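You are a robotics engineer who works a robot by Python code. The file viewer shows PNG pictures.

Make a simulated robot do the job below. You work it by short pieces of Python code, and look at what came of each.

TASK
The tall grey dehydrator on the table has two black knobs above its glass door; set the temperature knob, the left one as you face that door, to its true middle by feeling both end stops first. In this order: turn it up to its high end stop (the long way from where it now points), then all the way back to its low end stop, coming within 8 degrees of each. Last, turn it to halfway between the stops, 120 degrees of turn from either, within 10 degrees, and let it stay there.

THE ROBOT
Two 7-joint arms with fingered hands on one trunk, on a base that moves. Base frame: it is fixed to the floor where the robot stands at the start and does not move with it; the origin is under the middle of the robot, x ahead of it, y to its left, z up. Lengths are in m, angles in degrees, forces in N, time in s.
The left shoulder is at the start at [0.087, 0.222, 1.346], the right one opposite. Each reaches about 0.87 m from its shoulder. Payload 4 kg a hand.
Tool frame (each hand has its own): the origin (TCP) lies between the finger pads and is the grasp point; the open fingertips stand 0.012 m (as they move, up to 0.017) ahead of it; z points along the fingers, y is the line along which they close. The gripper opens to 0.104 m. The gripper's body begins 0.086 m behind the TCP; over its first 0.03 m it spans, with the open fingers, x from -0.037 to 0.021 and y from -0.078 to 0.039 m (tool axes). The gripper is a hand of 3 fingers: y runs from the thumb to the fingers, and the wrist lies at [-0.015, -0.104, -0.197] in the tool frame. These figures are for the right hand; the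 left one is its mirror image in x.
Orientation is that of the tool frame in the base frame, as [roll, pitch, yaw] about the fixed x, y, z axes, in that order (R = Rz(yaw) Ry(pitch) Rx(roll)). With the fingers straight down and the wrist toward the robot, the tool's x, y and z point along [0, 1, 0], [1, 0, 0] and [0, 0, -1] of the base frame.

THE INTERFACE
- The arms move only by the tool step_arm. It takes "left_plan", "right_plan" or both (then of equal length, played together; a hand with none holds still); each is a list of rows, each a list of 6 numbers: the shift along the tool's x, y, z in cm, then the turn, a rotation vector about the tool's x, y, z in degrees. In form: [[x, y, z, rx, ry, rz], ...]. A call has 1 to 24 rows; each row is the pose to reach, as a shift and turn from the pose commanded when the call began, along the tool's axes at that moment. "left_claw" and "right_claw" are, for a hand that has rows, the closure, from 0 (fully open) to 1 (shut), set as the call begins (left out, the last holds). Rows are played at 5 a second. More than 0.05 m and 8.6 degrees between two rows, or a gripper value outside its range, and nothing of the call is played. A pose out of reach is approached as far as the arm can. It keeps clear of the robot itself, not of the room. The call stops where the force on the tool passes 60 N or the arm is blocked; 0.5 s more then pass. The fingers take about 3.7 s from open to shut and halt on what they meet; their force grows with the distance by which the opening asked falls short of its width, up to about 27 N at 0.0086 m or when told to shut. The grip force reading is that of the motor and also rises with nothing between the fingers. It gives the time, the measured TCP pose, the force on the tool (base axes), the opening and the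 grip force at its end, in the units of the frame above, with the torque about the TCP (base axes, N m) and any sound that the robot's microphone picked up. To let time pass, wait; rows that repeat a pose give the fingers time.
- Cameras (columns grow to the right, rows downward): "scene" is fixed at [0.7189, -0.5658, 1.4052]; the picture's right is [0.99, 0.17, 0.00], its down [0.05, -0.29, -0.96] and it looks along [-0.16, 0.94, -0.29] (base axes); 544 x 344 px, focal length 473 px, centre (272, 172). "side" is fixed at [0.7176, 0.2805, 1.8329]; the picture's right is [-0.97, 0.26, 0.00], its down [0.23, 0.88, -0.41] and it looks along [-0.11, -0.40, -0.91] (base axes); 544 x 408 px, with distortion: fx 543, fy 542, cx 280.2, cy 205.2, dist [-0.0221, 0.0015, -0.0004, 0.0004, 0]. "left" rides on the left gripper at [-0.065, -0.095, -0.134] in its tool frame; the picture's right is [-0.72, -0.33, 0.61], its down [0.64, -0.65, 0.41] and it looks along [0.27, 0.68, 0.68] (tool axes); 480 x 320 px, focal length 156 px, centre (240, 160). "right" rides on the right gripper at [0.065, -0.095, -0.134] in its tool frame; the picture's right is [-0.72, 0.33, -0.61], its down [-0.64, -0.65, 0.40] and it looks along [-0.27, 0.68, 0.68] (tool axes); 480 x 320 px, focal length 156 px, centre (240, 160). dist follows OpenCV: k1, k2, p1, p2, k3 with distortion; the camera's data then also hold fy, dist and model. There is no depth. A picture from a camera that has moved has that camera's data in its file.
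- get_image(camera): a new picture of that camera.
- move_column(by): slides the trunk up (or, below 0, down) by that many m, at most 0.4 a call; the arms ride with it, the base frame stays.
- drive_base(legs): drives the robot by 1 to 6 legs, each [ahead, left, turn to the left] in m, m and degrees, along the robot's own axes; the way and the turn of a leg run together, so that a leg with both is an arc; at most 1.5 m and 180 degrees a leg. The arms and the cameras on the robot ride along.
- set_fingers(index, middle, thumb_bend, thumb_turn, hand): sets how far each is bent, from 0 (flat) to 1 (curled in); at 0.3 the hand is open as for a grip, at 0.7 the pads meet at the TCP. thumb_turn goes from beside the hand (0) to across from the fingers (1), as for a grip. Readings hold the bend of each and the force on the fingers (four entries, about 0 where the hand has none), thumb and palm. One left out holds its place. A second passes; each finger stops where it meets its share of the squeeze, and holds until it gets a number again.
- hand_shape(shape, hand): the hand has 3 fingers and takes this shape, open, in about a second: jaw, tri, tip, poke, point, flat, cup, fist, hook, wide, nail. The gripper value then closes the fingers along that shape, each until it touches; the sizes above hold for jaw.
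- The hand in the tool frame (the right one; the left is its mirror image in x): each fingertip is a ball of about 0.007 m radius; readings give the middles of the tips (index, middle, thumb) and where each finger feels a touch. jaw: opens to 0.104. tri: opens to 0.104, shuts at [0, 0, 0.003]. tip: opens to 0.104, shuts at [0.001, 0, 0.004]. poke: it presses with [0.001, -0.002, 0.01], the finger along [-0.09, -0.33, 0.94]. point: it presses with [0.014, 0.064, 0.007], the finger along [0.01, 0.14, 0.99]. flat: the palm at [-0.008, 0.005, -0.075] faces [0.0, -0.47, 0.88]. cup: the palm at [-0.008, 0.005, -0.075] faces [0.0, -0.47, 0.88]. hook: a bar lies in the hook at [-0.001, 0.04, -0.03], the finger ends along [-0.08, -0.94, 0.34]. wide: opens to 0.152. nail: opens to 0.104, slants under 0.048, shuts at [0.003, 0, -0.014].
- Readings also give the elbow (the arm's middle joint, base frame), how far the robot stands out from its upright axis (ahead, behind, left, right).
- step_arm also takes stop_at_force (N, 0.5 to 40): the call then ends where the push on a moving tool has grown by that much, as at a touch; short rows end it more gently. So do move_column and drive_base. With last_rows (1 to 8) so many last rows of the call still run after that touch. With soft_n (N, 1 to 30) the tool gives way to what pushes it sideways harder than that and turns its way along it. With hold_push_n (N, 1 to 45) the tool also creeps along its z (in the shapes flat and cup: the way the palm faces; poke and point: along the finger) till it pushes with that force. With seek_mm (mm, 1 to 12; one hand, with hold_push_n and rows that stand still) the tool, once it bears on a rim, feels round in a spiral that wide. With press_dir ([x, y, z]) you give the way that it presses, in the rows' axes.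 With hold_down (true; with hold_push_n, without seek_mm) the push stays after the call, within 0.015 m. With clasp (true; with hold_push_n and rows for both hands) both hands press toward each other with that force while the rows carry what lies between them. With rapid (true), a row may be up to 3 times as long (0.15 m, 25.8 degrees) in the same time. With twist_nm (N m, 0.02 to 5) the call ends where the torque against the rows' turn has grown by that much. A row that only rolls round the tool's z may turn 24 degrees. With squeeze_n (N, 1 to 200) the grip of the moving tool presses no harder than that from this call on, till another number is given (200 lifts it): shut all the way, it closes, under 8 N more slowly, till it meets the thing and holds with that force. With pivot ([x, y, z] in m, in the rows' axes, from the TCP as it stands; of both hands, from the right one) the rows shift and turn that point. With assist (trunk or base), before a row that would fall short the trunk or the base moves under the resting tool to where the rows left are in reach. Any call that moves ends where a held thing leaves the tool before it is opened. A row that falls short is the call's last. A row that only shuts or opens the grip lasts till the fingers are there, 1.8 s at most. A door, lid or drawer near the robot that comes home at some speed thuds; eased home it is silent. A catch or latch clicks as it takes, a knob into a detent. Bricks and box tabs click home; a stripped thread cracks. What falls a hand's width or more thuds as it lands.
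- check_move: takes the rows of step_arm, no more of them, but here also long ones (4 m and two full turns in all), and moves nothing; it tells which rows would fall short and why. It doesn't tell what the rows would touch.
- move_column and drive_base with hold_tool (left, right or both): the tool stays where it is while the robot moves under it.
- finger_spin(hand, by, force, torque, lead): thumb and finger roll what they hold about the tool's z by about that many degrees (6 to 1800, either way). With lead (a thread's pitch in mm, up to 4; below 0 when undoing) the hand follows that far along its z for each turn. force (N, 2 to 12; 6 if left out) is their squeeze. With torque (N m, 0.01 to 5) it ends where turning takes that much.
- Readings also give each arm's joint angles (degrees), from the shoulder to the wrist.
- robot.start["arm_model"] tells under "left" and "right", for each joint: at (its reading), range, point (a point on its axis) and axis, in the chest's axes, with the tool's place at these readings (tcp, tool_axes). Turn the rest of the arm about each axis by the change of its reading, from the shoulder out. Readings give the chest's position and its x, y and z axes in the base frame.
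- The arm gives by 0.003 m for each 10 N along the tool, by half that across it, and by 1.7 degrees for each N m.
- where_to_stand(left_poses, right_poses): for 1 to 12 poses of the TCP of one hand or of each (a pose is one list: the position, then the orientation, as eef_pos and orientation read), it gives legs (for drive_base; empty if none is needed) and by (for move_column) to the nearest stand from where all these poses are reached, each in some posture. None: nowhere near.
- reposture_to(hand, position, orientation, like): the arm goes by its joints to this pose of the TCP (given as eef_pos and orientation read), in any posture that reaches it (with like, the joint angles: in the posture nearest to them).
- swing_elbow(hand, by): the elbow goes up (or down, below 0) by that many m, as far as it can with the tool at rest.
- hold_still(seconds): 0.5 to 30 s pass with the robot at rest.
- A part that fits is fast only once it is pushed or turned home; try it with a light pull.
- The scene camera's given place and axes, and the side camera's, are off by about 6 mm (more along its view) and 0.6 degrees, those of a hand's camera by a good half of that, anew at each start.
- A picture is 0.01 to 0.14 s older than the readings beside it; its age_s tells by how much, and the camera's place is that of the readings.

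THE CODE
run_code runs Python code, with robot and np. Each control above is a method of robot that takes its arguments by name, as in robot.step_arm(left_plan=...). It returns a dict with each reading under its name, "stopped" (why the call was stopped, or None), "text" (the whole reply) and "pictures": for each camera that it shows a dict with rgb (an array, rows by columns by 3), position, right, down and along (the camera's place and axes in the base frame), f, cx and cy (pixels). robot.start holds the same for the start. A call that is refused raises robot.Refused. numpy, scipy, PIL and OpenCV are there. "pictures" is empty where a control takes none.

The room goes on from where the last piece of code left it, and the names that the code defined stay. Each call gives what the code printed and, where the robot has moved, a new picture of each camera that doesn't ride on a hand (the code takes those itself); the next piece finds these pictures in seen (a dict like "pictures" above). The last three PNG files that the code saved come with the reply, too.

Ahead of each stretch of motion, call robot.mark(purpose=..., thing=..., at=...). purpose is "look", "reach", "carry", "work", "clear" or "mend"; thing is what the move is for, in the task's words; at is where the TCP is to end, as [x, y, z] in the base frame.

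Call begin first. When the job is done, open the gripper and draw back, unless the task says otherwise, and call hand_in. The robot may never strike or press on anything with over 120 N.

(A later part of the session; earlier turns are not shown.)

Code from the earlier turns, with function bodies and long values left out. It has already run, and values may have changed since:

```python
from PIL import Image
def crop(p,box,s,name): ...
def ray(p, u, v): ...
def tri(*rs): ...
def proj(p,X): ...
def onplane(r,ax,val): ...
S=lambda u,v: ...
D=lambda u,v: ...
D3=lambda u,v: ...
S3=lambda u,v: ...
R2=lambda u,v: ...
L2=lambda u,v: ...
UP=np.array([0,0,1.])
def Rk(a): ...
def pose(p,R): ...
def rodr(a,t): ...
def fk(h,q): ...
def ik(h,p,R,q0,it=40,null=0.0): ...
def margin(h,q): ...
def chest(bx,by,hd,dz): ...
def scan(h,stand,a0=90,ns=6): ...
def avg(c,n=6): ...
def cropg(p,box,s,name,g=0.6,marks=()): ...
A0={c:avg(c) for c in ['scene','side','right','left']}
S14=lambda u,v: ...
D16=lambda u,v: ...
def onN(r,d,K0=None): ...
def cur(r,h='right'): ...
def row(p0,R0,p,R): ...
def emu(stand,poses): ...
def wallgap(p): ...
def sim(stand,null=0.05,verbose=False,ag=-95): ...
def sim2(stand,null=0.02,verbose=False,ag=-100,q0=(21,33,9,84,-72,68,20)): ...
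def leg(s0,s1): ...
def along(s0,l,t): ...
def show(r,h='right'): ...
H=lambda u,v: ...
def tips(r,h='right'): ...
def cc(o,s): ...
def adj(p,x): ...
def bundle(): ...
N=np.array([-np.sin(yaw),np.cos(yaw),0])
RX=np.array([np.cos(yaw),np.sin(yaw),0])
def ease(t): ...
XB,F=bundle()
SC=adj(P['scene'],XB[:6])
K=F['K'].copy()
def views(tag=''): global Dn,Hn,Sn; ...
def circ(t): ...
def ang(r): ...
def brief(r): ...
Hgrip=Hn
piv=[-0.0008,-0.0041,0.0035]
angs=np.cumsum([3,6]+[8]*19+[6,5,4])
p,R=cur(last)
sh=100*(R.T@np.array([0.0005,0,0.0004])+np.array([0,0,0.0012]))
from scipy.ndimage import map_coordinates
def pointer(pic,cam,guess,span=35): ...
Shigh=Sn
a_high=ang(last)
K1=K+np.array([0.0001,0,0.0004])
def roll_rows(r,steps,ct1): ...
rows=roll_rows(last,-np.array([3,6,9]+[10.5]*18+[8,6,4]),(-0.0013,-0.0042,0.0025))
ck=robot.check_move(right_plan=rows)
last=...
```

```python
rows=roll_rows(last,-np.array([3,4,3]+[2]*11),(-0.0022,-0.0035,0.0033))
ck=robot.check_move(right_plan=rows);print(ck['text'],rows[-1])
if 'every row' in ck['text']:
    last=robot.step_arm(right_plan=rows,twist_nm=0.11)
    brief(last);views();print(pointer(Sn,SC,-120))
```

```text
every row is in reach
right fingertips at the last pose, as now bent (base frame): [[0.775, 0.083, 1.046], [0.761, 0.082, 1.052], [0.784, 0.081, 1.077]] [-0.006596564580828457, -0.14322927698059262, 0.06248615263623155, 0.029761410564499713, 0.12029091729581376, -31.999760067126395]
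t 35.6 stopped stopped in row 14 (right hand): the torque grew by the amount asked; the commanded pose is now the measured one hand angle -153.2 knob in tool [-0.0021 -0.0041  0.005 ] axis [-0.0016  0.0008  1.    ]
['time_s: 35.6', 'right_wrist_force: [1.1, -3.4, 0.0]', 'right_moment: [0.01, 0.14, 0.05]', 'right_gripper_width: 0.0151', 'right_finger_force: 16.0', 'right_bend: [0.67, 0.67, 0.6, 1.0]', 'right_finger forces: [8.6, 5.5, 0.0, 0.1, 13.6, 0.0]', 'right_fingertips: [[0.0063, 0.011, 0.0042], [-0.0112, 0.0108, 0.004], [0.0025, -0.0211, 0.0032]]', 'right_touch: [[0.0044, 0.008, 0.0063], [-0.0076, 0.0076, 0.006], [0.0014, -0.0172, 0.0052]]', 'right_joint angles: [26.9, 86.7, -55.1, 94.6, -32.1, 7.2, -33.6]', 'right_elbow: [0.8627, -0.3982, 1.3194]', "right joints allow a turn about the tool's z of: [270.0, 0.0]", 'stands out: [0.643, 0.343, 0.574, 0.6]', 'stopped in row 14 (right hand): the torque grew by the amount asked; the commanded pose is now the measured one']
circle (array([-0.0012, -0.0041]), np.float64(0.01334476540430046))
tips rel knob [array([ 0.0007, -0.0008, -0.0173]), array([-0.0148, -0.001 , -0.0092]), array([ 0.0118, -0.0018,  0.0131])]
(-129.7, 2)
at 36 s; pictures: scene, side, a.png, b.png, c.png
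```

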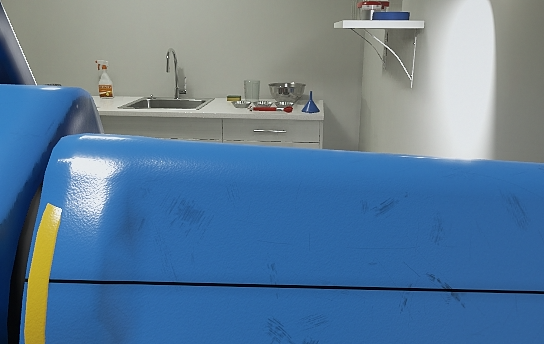

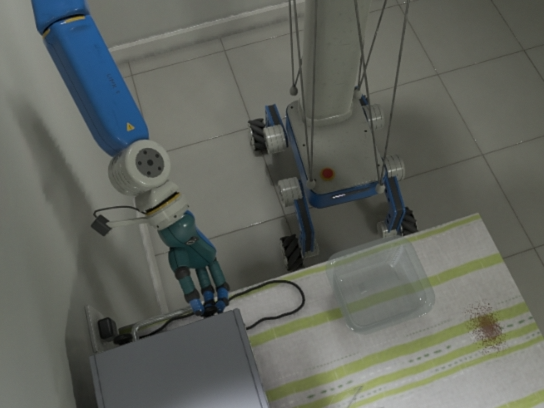

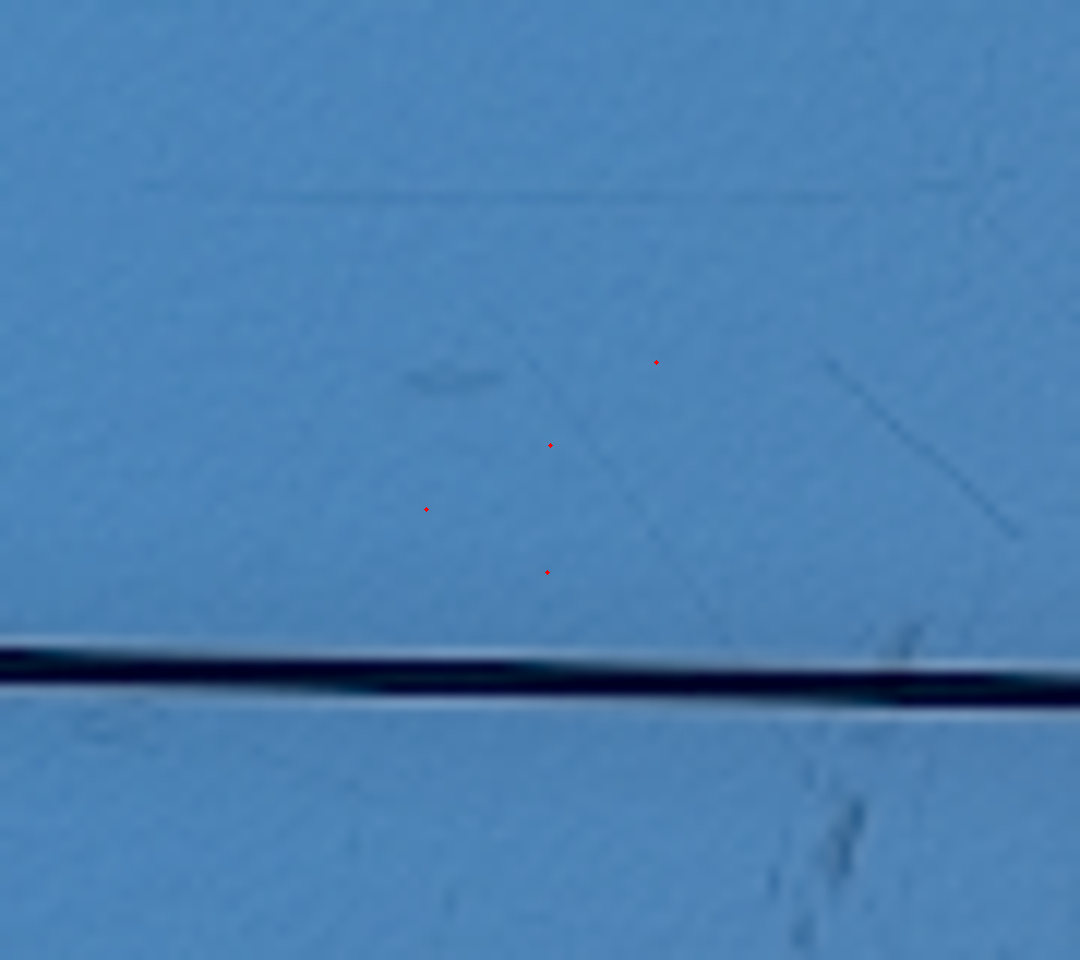

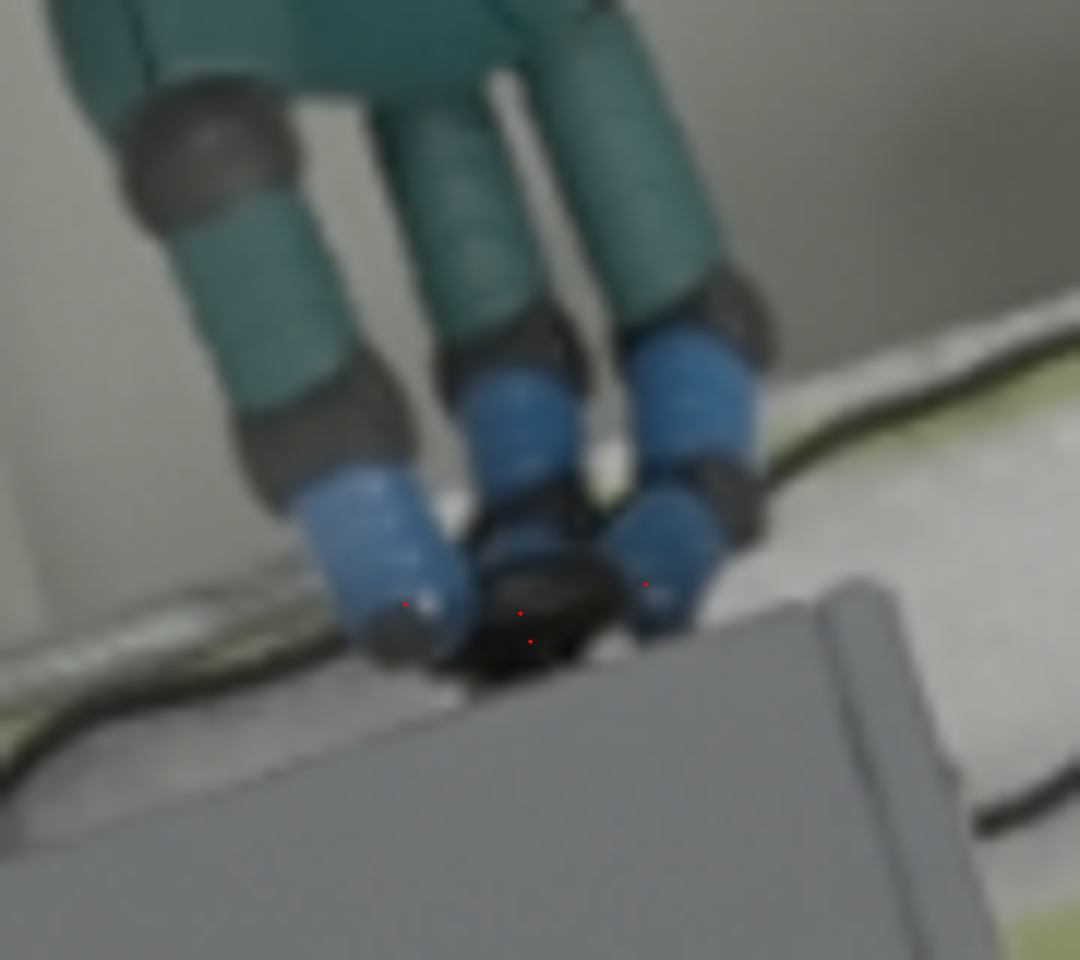

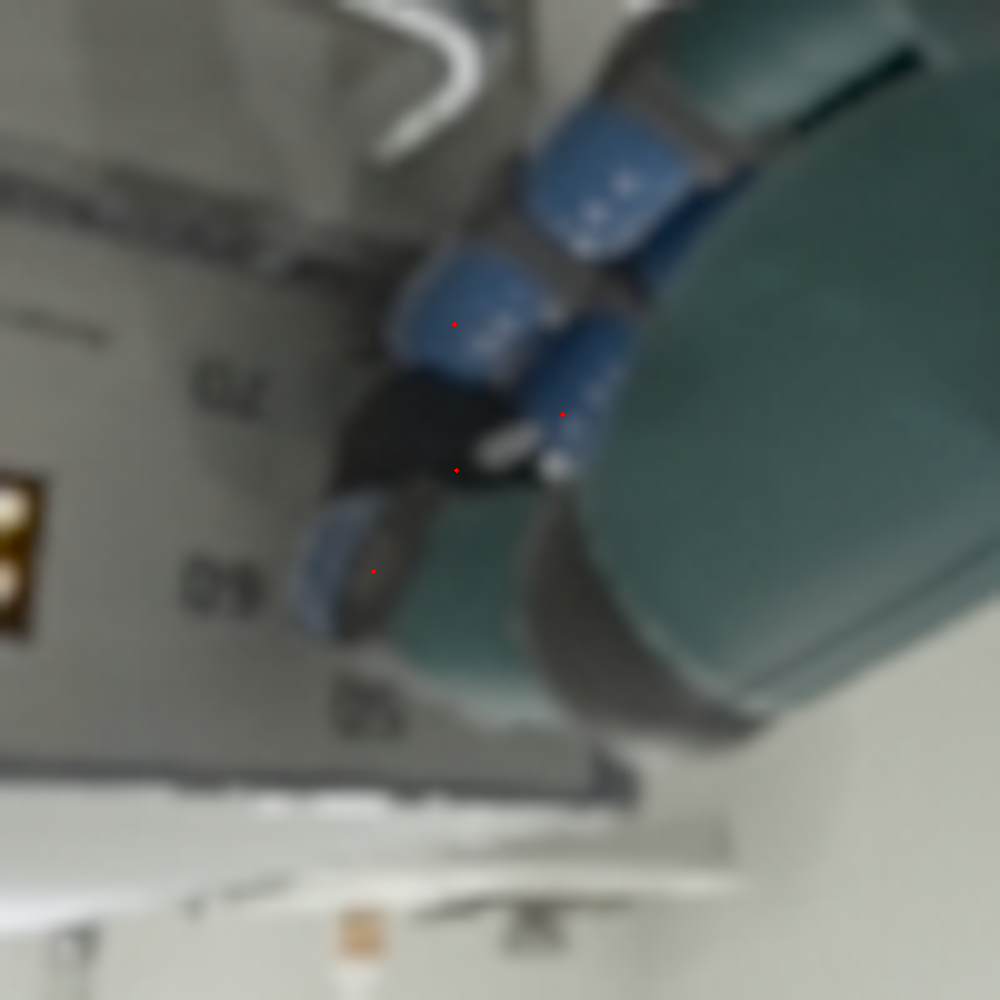

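```python
h10=cc((185,145),10);HCn=adj(Hn,XB[12:18])
a,b=onN(ray(HCn,*h10(482,462)),-.004),onN(ray(HCn,*h10(540,428)),-.004);plow=np.degrees(np.arctan2(b[0]-a[0],b[2]-a[2]));print('pointer at low stop',plow)
a_low=ang(last);a_mid=(a_low+a_high)/2;print(a_high,a_low,a_mid)
w=np.array([3,6]+[8]*13+[7,5,3.]);w*=(a_mid+0.7-a_low)/w.sum()
rows=roll_rows(last,w,(-0.0018,-0.0041,0.005))
for i,rw in enumerate(rows): rw[2]+=0.18*min(1,(i+1)/3)
ck=robot.check_move(right_plan=rows);print(ck['text'],rows[-1])
if 'every row' in ck['text'] and abs(plow+120)<8:
    robot.mark(purpose='work',thing='temperature knob',at=[float(v) for v in K-Rk(a_mid)@piv])
    last=robot.step_arm(right_plan=rows,twist_nm=0.35,stop_at_force=12)
    brief(last);views();print(pointer(Sn,SC,0))
```

```text
pointer at low stop -123.24899300436032
102.49876254196015 -153.2000351201192 -25.350636289079524
every row is in reach
right fingertips at the last pose, as now bent (base frame): [[0.763, 0.082, 1.072], [0.778, 0.083, 1.079], [0.78, 0.082, 1.045]] [-0.6519307665188938, -0.5664908175797262, 0.17799663736095322, -0.20026136844380188, 0.10115929631912625, 128.54920303915847]
t 39.6 stopped None hand angle -24.8 knob in tool [-0.0029 -0.0054  0.005 ] axis [-0.0095  0.0043  0.9999]
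['time_s: 39.6', 'right_wrist_force: [-0.1, -5.4, -1.5]', 'right_moment: [0.0, 0.01, -0.01]', 'right_gripper_width: 0.0168', 'right_finger_force: 15.9', 'right_bend: [0.68, 0.66, 0.58, 1.0]', 'right_finger forces: [8.9, 5.8, 0.1, 0.1, 14.2, 0.1]', 'right_fingertips: [[0.0057, 0.0102, 0.0038], [-0.0117, 0.0123, 0.004], [-0.0005, -0.021, 0.0023]]', 'right_touch: [[0.0042, 0.0069, 0.0053], [-0.009, 0.0083, 0.0055], [-0.0015, -0.0172, 0.0053]]', 'right_joint angles: [10.9, 48.1, -21.0, 60.1, 28.1, 63.3, -0.1]', 'right_elbow: [0.7778, -0.3974, 1.124]', "right joints allow a turn about the tool's z of: [140.0, -130.0]", 'stands out: [0.643, 0.343, 0.574, 0.57]']
circle (array([-0.0036, -0.004 ]), np.float64(0.013397221045346833))
tips rel knob [array([-0.0144, -0.0012,  0.0105]), array([ 0.0005, -0.0008,  0.0197]), array([ 0.0044, -0.0028, -0.0152])]
(-20.2, 12)
at 40 s; pictures: scene, side, a.png, b.png, c.png
```

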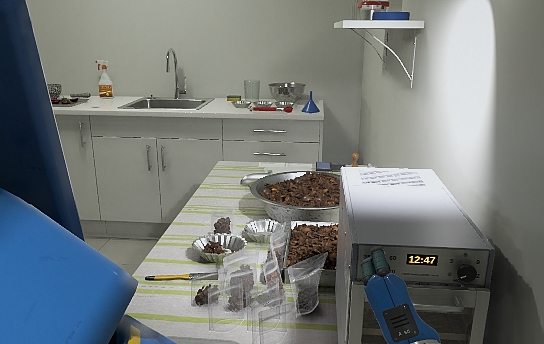

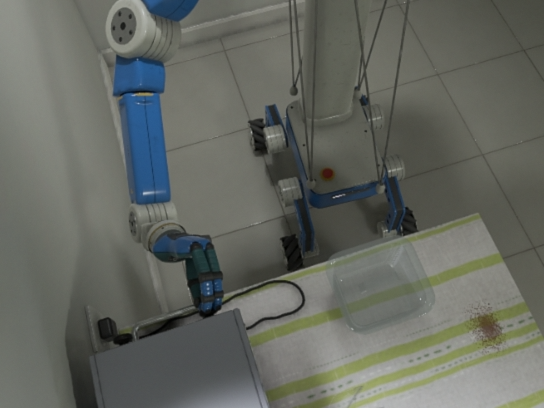

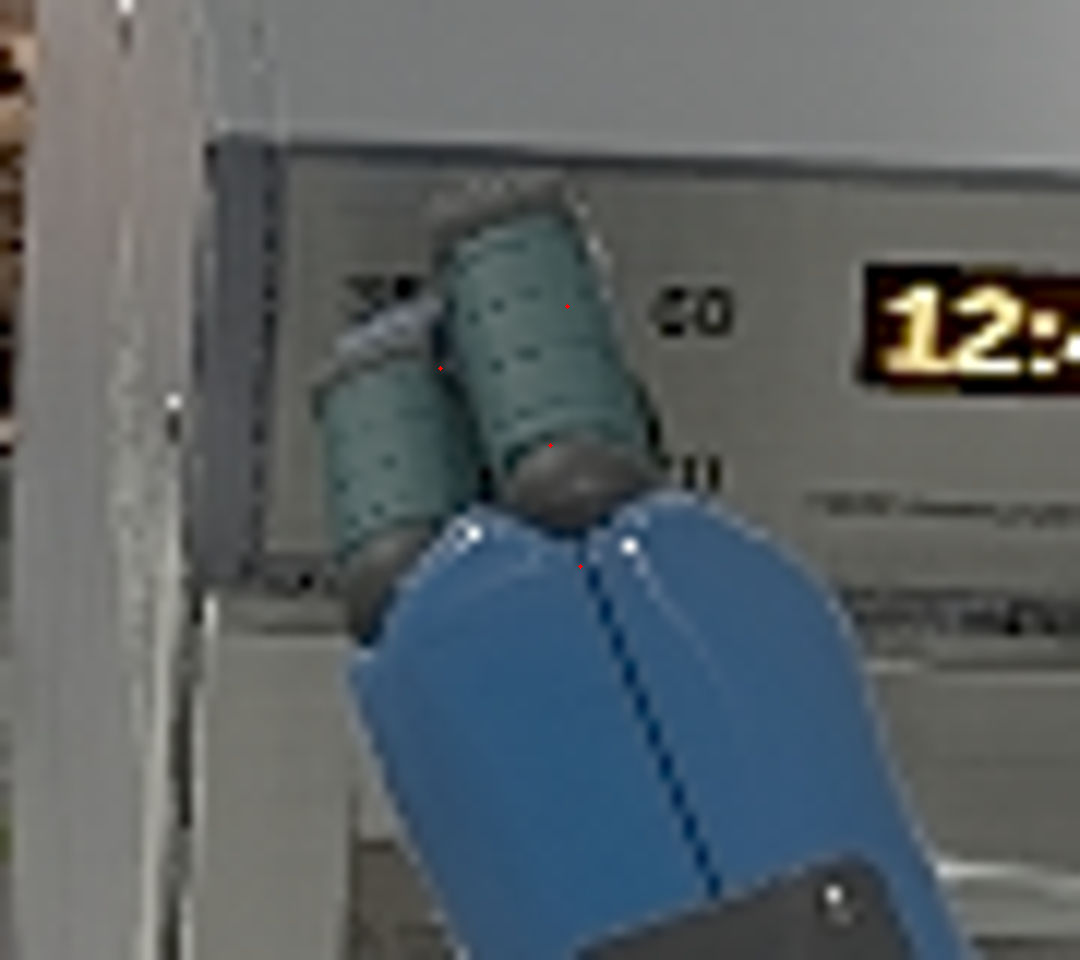

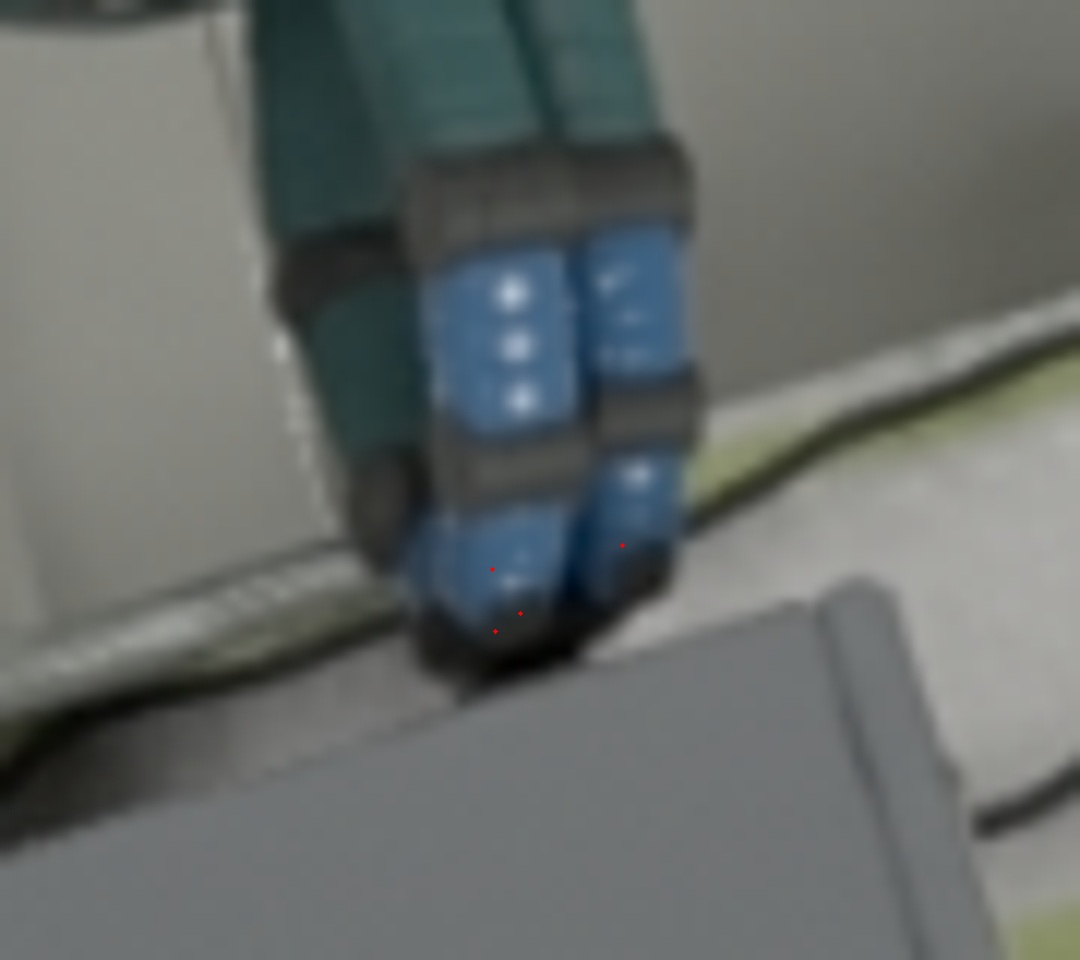

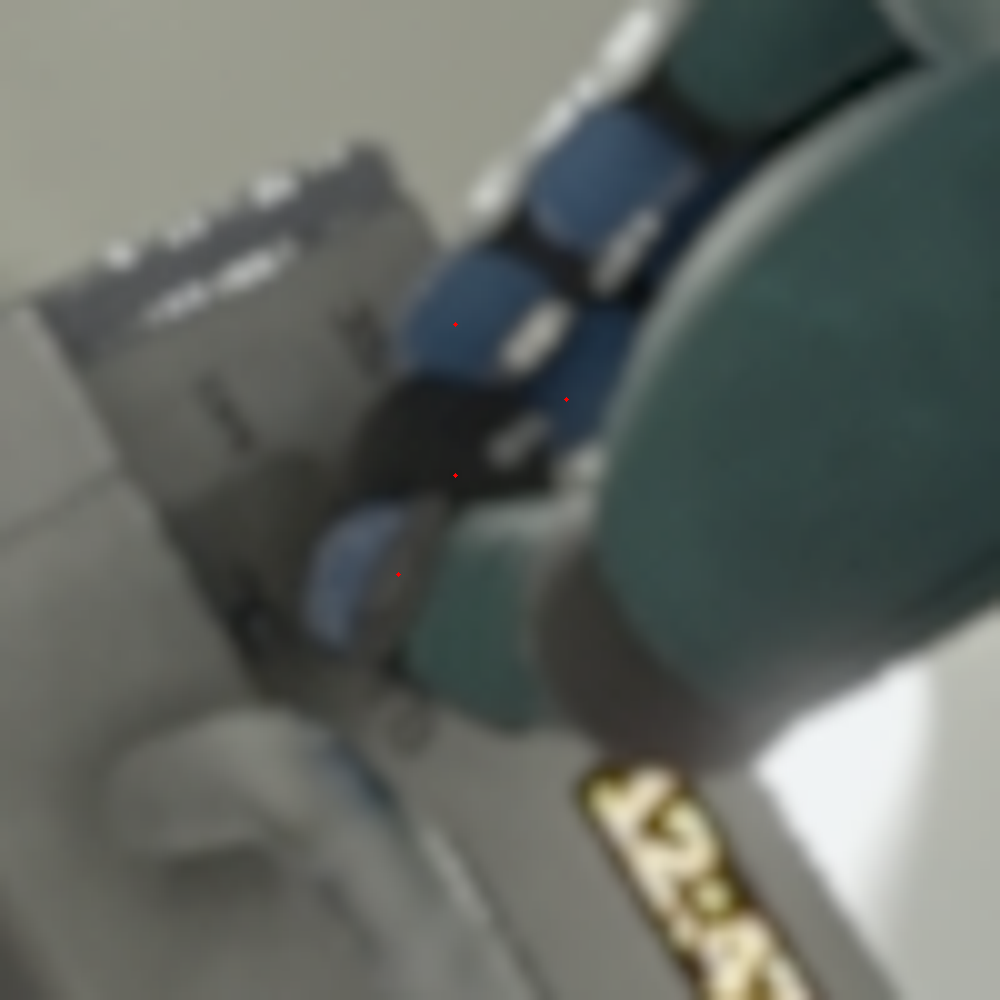

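```python
def pdir(pic,guess):
    cam=adj(pic,XB[12:18]);s=0.0002;g=np.arange(-0.02,0.02,s)
    uv=np.array([[proj(cam,K-0.004*N+x*RX-z*UP) for x in g] for z in g])-0.5
    im=np.dstack([map_coordinates(pic['rgb'][...,c],[uv[...,1],uv[...,0]],order=3) for c in range(3)])
    return (255*(np.clip(im,0,255)/255)**0.6).astype(np.uint8)
Hm=avg('right',6)
Image.fromarray(np.hstack([pdir(Hgrip,-76),pdir(Hm,0)])).resize((1200,600),Image.BICUBIC).save('a.png')
for n,pic,u,v in [('grip',Hgrip,(505,442),(558,405)),('now',Hm,(495,460),(542,418))]:
    cam=adj(pic,XB[12:18]);a,b=onN(ray(cam,*h10(*u)),-.004),onN(ray(cam,*h10(*v)),-.004);print(n,np.degrees(np.arctan2(b[0]-a[0],b[2]-a[2])))
```

```text
grip -73.83712914278281
now -3.595833862482294
at 40 s; pictures: a.png
```

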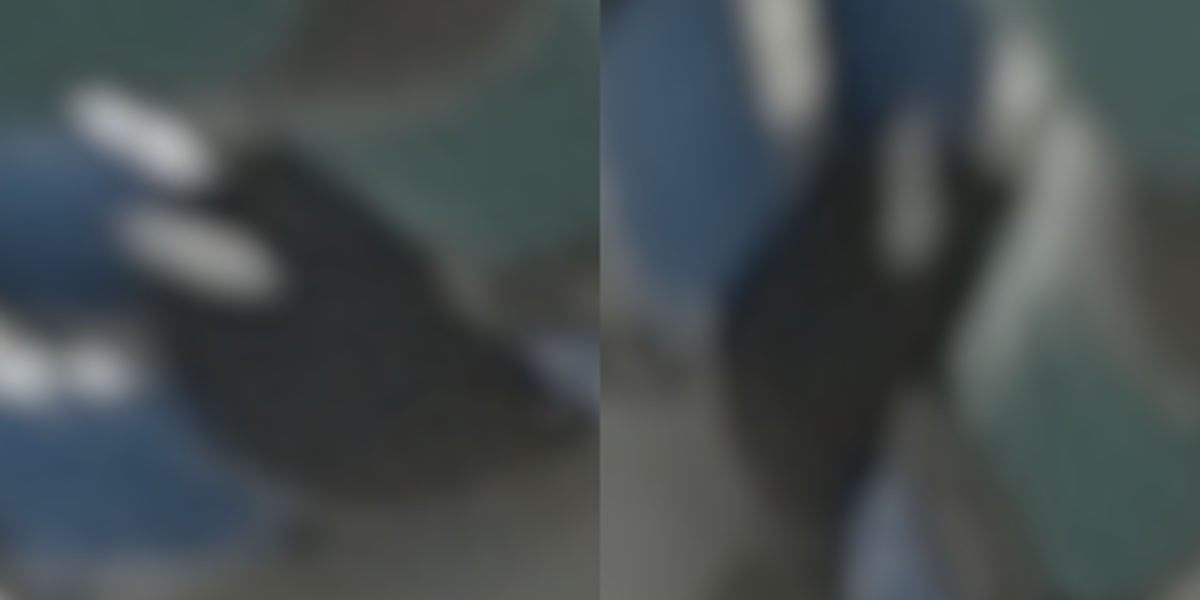

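```python
p,R=cur(last)
robot.mark(purpose='clear',thing='temperature knob',at=[float(v) for v in p-0.14*R[:,2]])
last=robot.step_arm(right_plan=[[0]*6],right_claw=0.61);brief(last)
if max(last['right_finger forces'])<0.6:
    last=robot.step_arm(right_plan=[[0,0,-d,0,0,0] for d in (0.8,2.2,3.8,5)]);print(last['stopped'],last['right_wrist_force'])
    if last['stopped'] is None:
        last=robot.step_arm(right_plan=[[0,0,-float(d),0,0,0] for d in 9*np.sin(np.linspace(0,np.pi/2,12)[1:])],right_claw=0.0);brief(last)
Sf=avg('scene',6);Hf=avg('right',4)
print('final',pointer(Sf,SC,0))
def rect(pic,cam,K0,half=0.035):
    g=np.linspace(-half,half,175)
    uv=np.array([[proj(cam,K0-0.004*N+x*RX-z*UP) for x in g] for z in g])-0.5
    im=np.dstack([map_coordinates(pic['rgb'][...,c],[uv[...,1],uv[...,0]],order=3) for c in range(3)])
    return (255*(np.clip(im,0,255)/255)**0.7).astype(np.uint8)
Image.fromarray(np.hstack([rect(x,SC,K) for x in (A0['scene'],Shigh,Sf)])).resize((1575,525),Image.BICUBIC).save('a.png')
cropg(Sf,(330,220,510,330),6,'b.png',0.8);cropg(Hf,(0,0,480,320),3,'c.png',0.8)
```

```text
t 41.7 stopped None hand angle -24.6 knob in tool [-0.003  -0.0036  0.0036] axis [-0.0095  0.0026  1.    ]
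['time_s: 41.7', 'right_wrist_force: [-1.1, 0.0, -0.5]', 'right_mean force: [0.12, -1.5, 0.42]', 'right_moment: [-0.05, 0.01, -0.01]', 'right_gripper_width: 0.0421', 'right_finger_force: 0.0', 'right_bend: [0.54, 0.54, 0.53, 1.0]', 'right_finger forces: [0.1, 0.0, 0.0, 0.1, 0.2, 0.1]', 'right_fingertips: [[0.0058, 0.029, 0.0042], [-0.0115, 0.0278, 0.0034], [-0.0001, -0.0296, 0.0029]]', 'right_joint angles: [10.9, 48.0, -21.0, 60.1, 28.1, 63.4, -0.2]', 'right_elbow: [0.7778, -0.3974, 1.124]', "right joints allow a turn about the tool's z of: [140.0, -130.0]", 'stands out: [0.643, 0.343, 0.574, 0.569]']
None [-0.4, -0.6, -0.5]
t 45.3 stopped None hand angle -24.7 knob in tool [-0.0028 -0.0043  0.1424] axis [-0.0063  0.0023  1.    ]
['time_s: 45.3', 'right_wrist_force: [-0.3, 0.9, 0.6]', 'right_moment: [-0.02, -0.01, 0.01]', 'right_gripper_width: 0.0959', 'right_finger_force: 0.0', 'right_bend: [0.31, 0.3, 0.35, 0.97]', 'right_finger forces: [0.0, 0.1, 0.0, 0.0, 0.1, 0.1]', 'right_fingertips: [[0.0055, 0.0571, 0.0027], [-0.0107, 0.0588, 0.003], [0.0003, -0.0589, 0.0013]]', 'right_joint angles: [-15.2, 54.0, -11.5, 82.5, 31.5, 65.9, -4.9]', 'right_elbow: [0.8031, -0.5291, 1.145]', "right joints allow a turn about the tool's z of: [150.0, -300.0]", 'stands out: [0.593, 0.343, 0.574, 0.578]']
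final (1.1, 98)
at 50 s; pictures: scene, side, a.png, b.png, c.png
```

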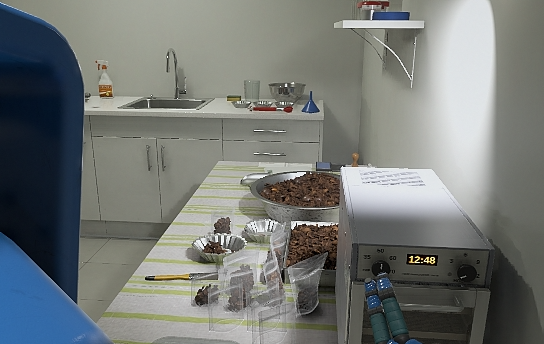

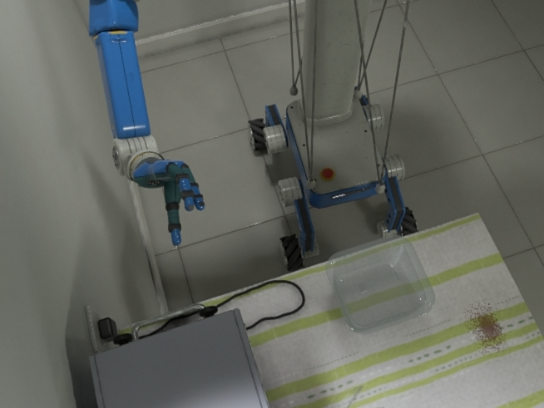

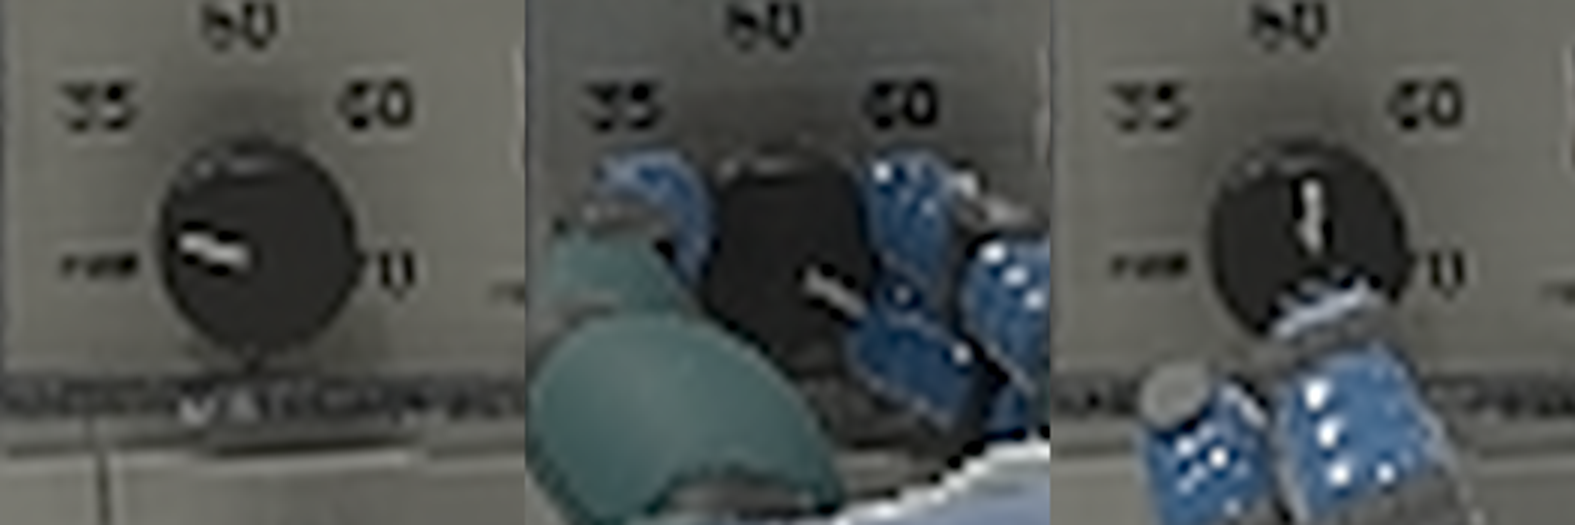

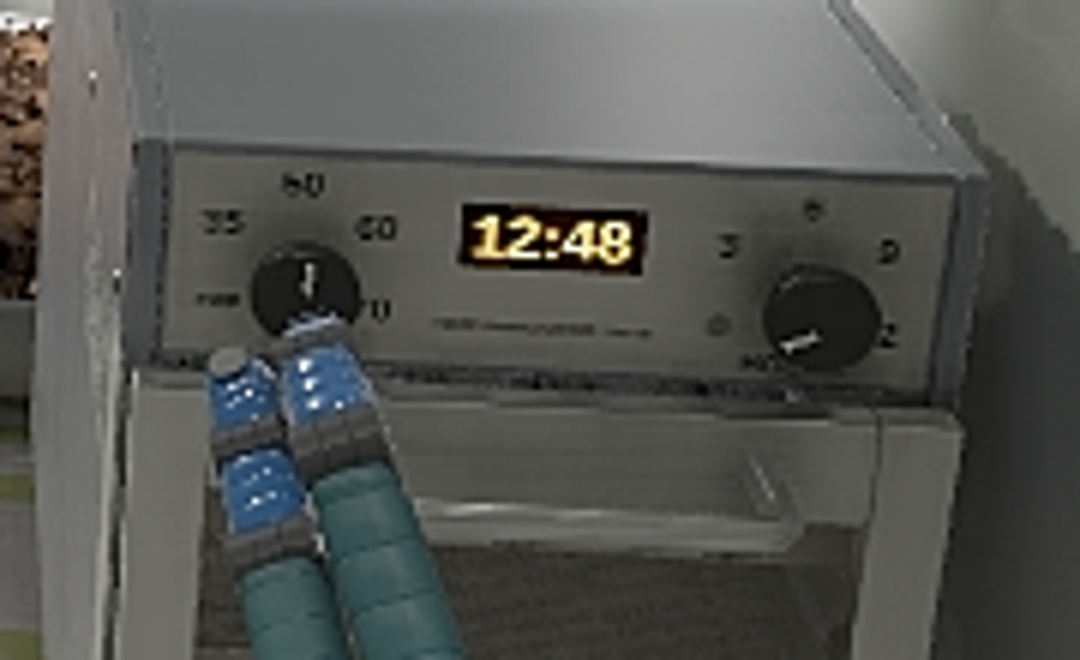

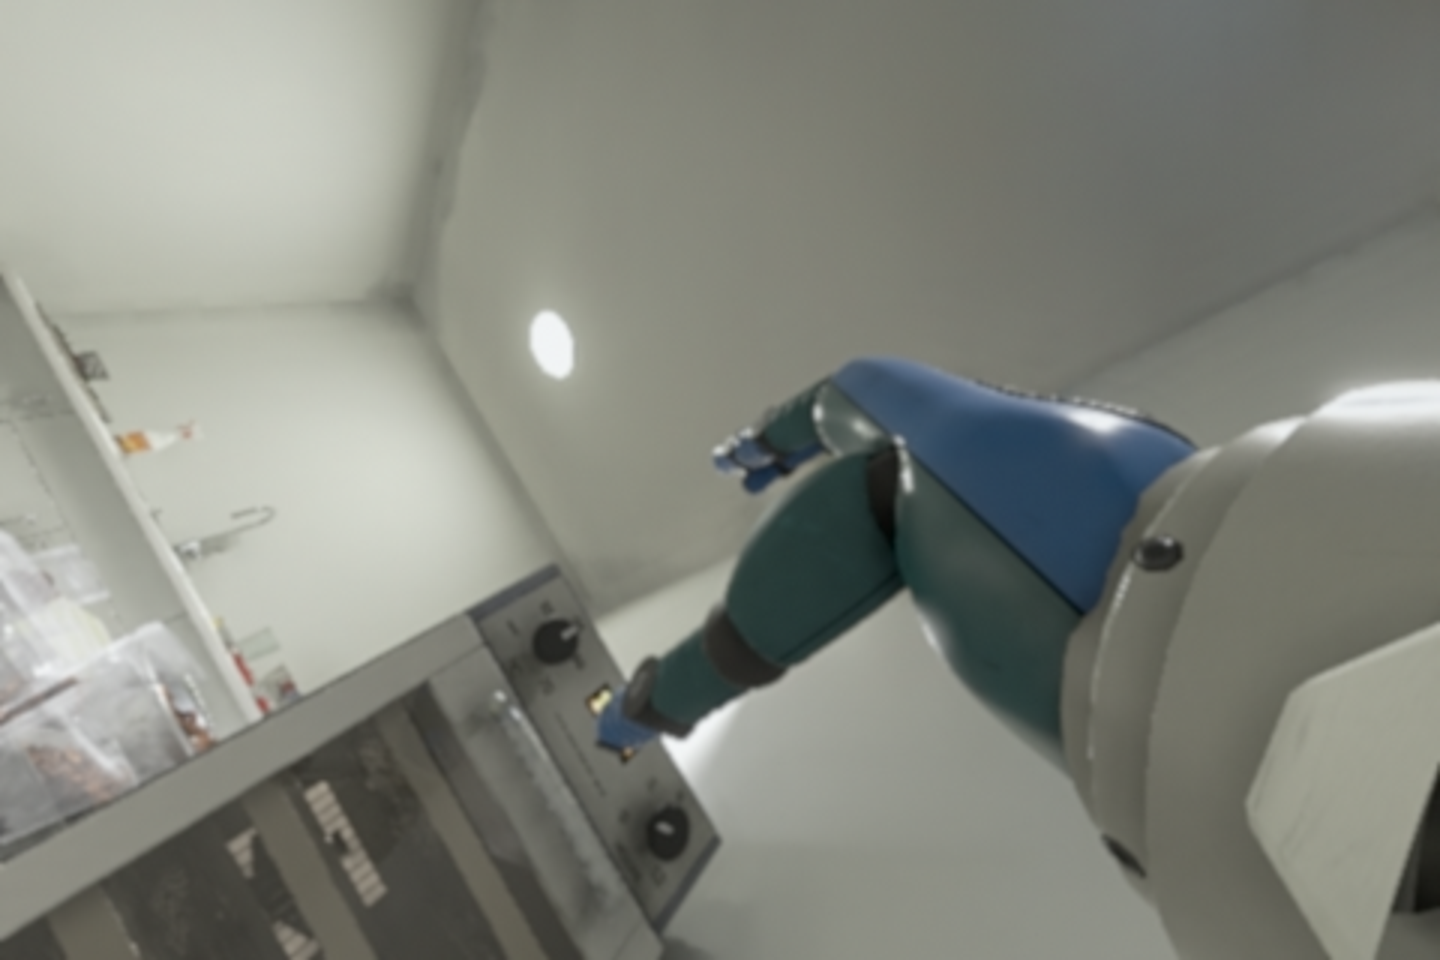

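Request:
hand_in()

```text
Handed in.
```

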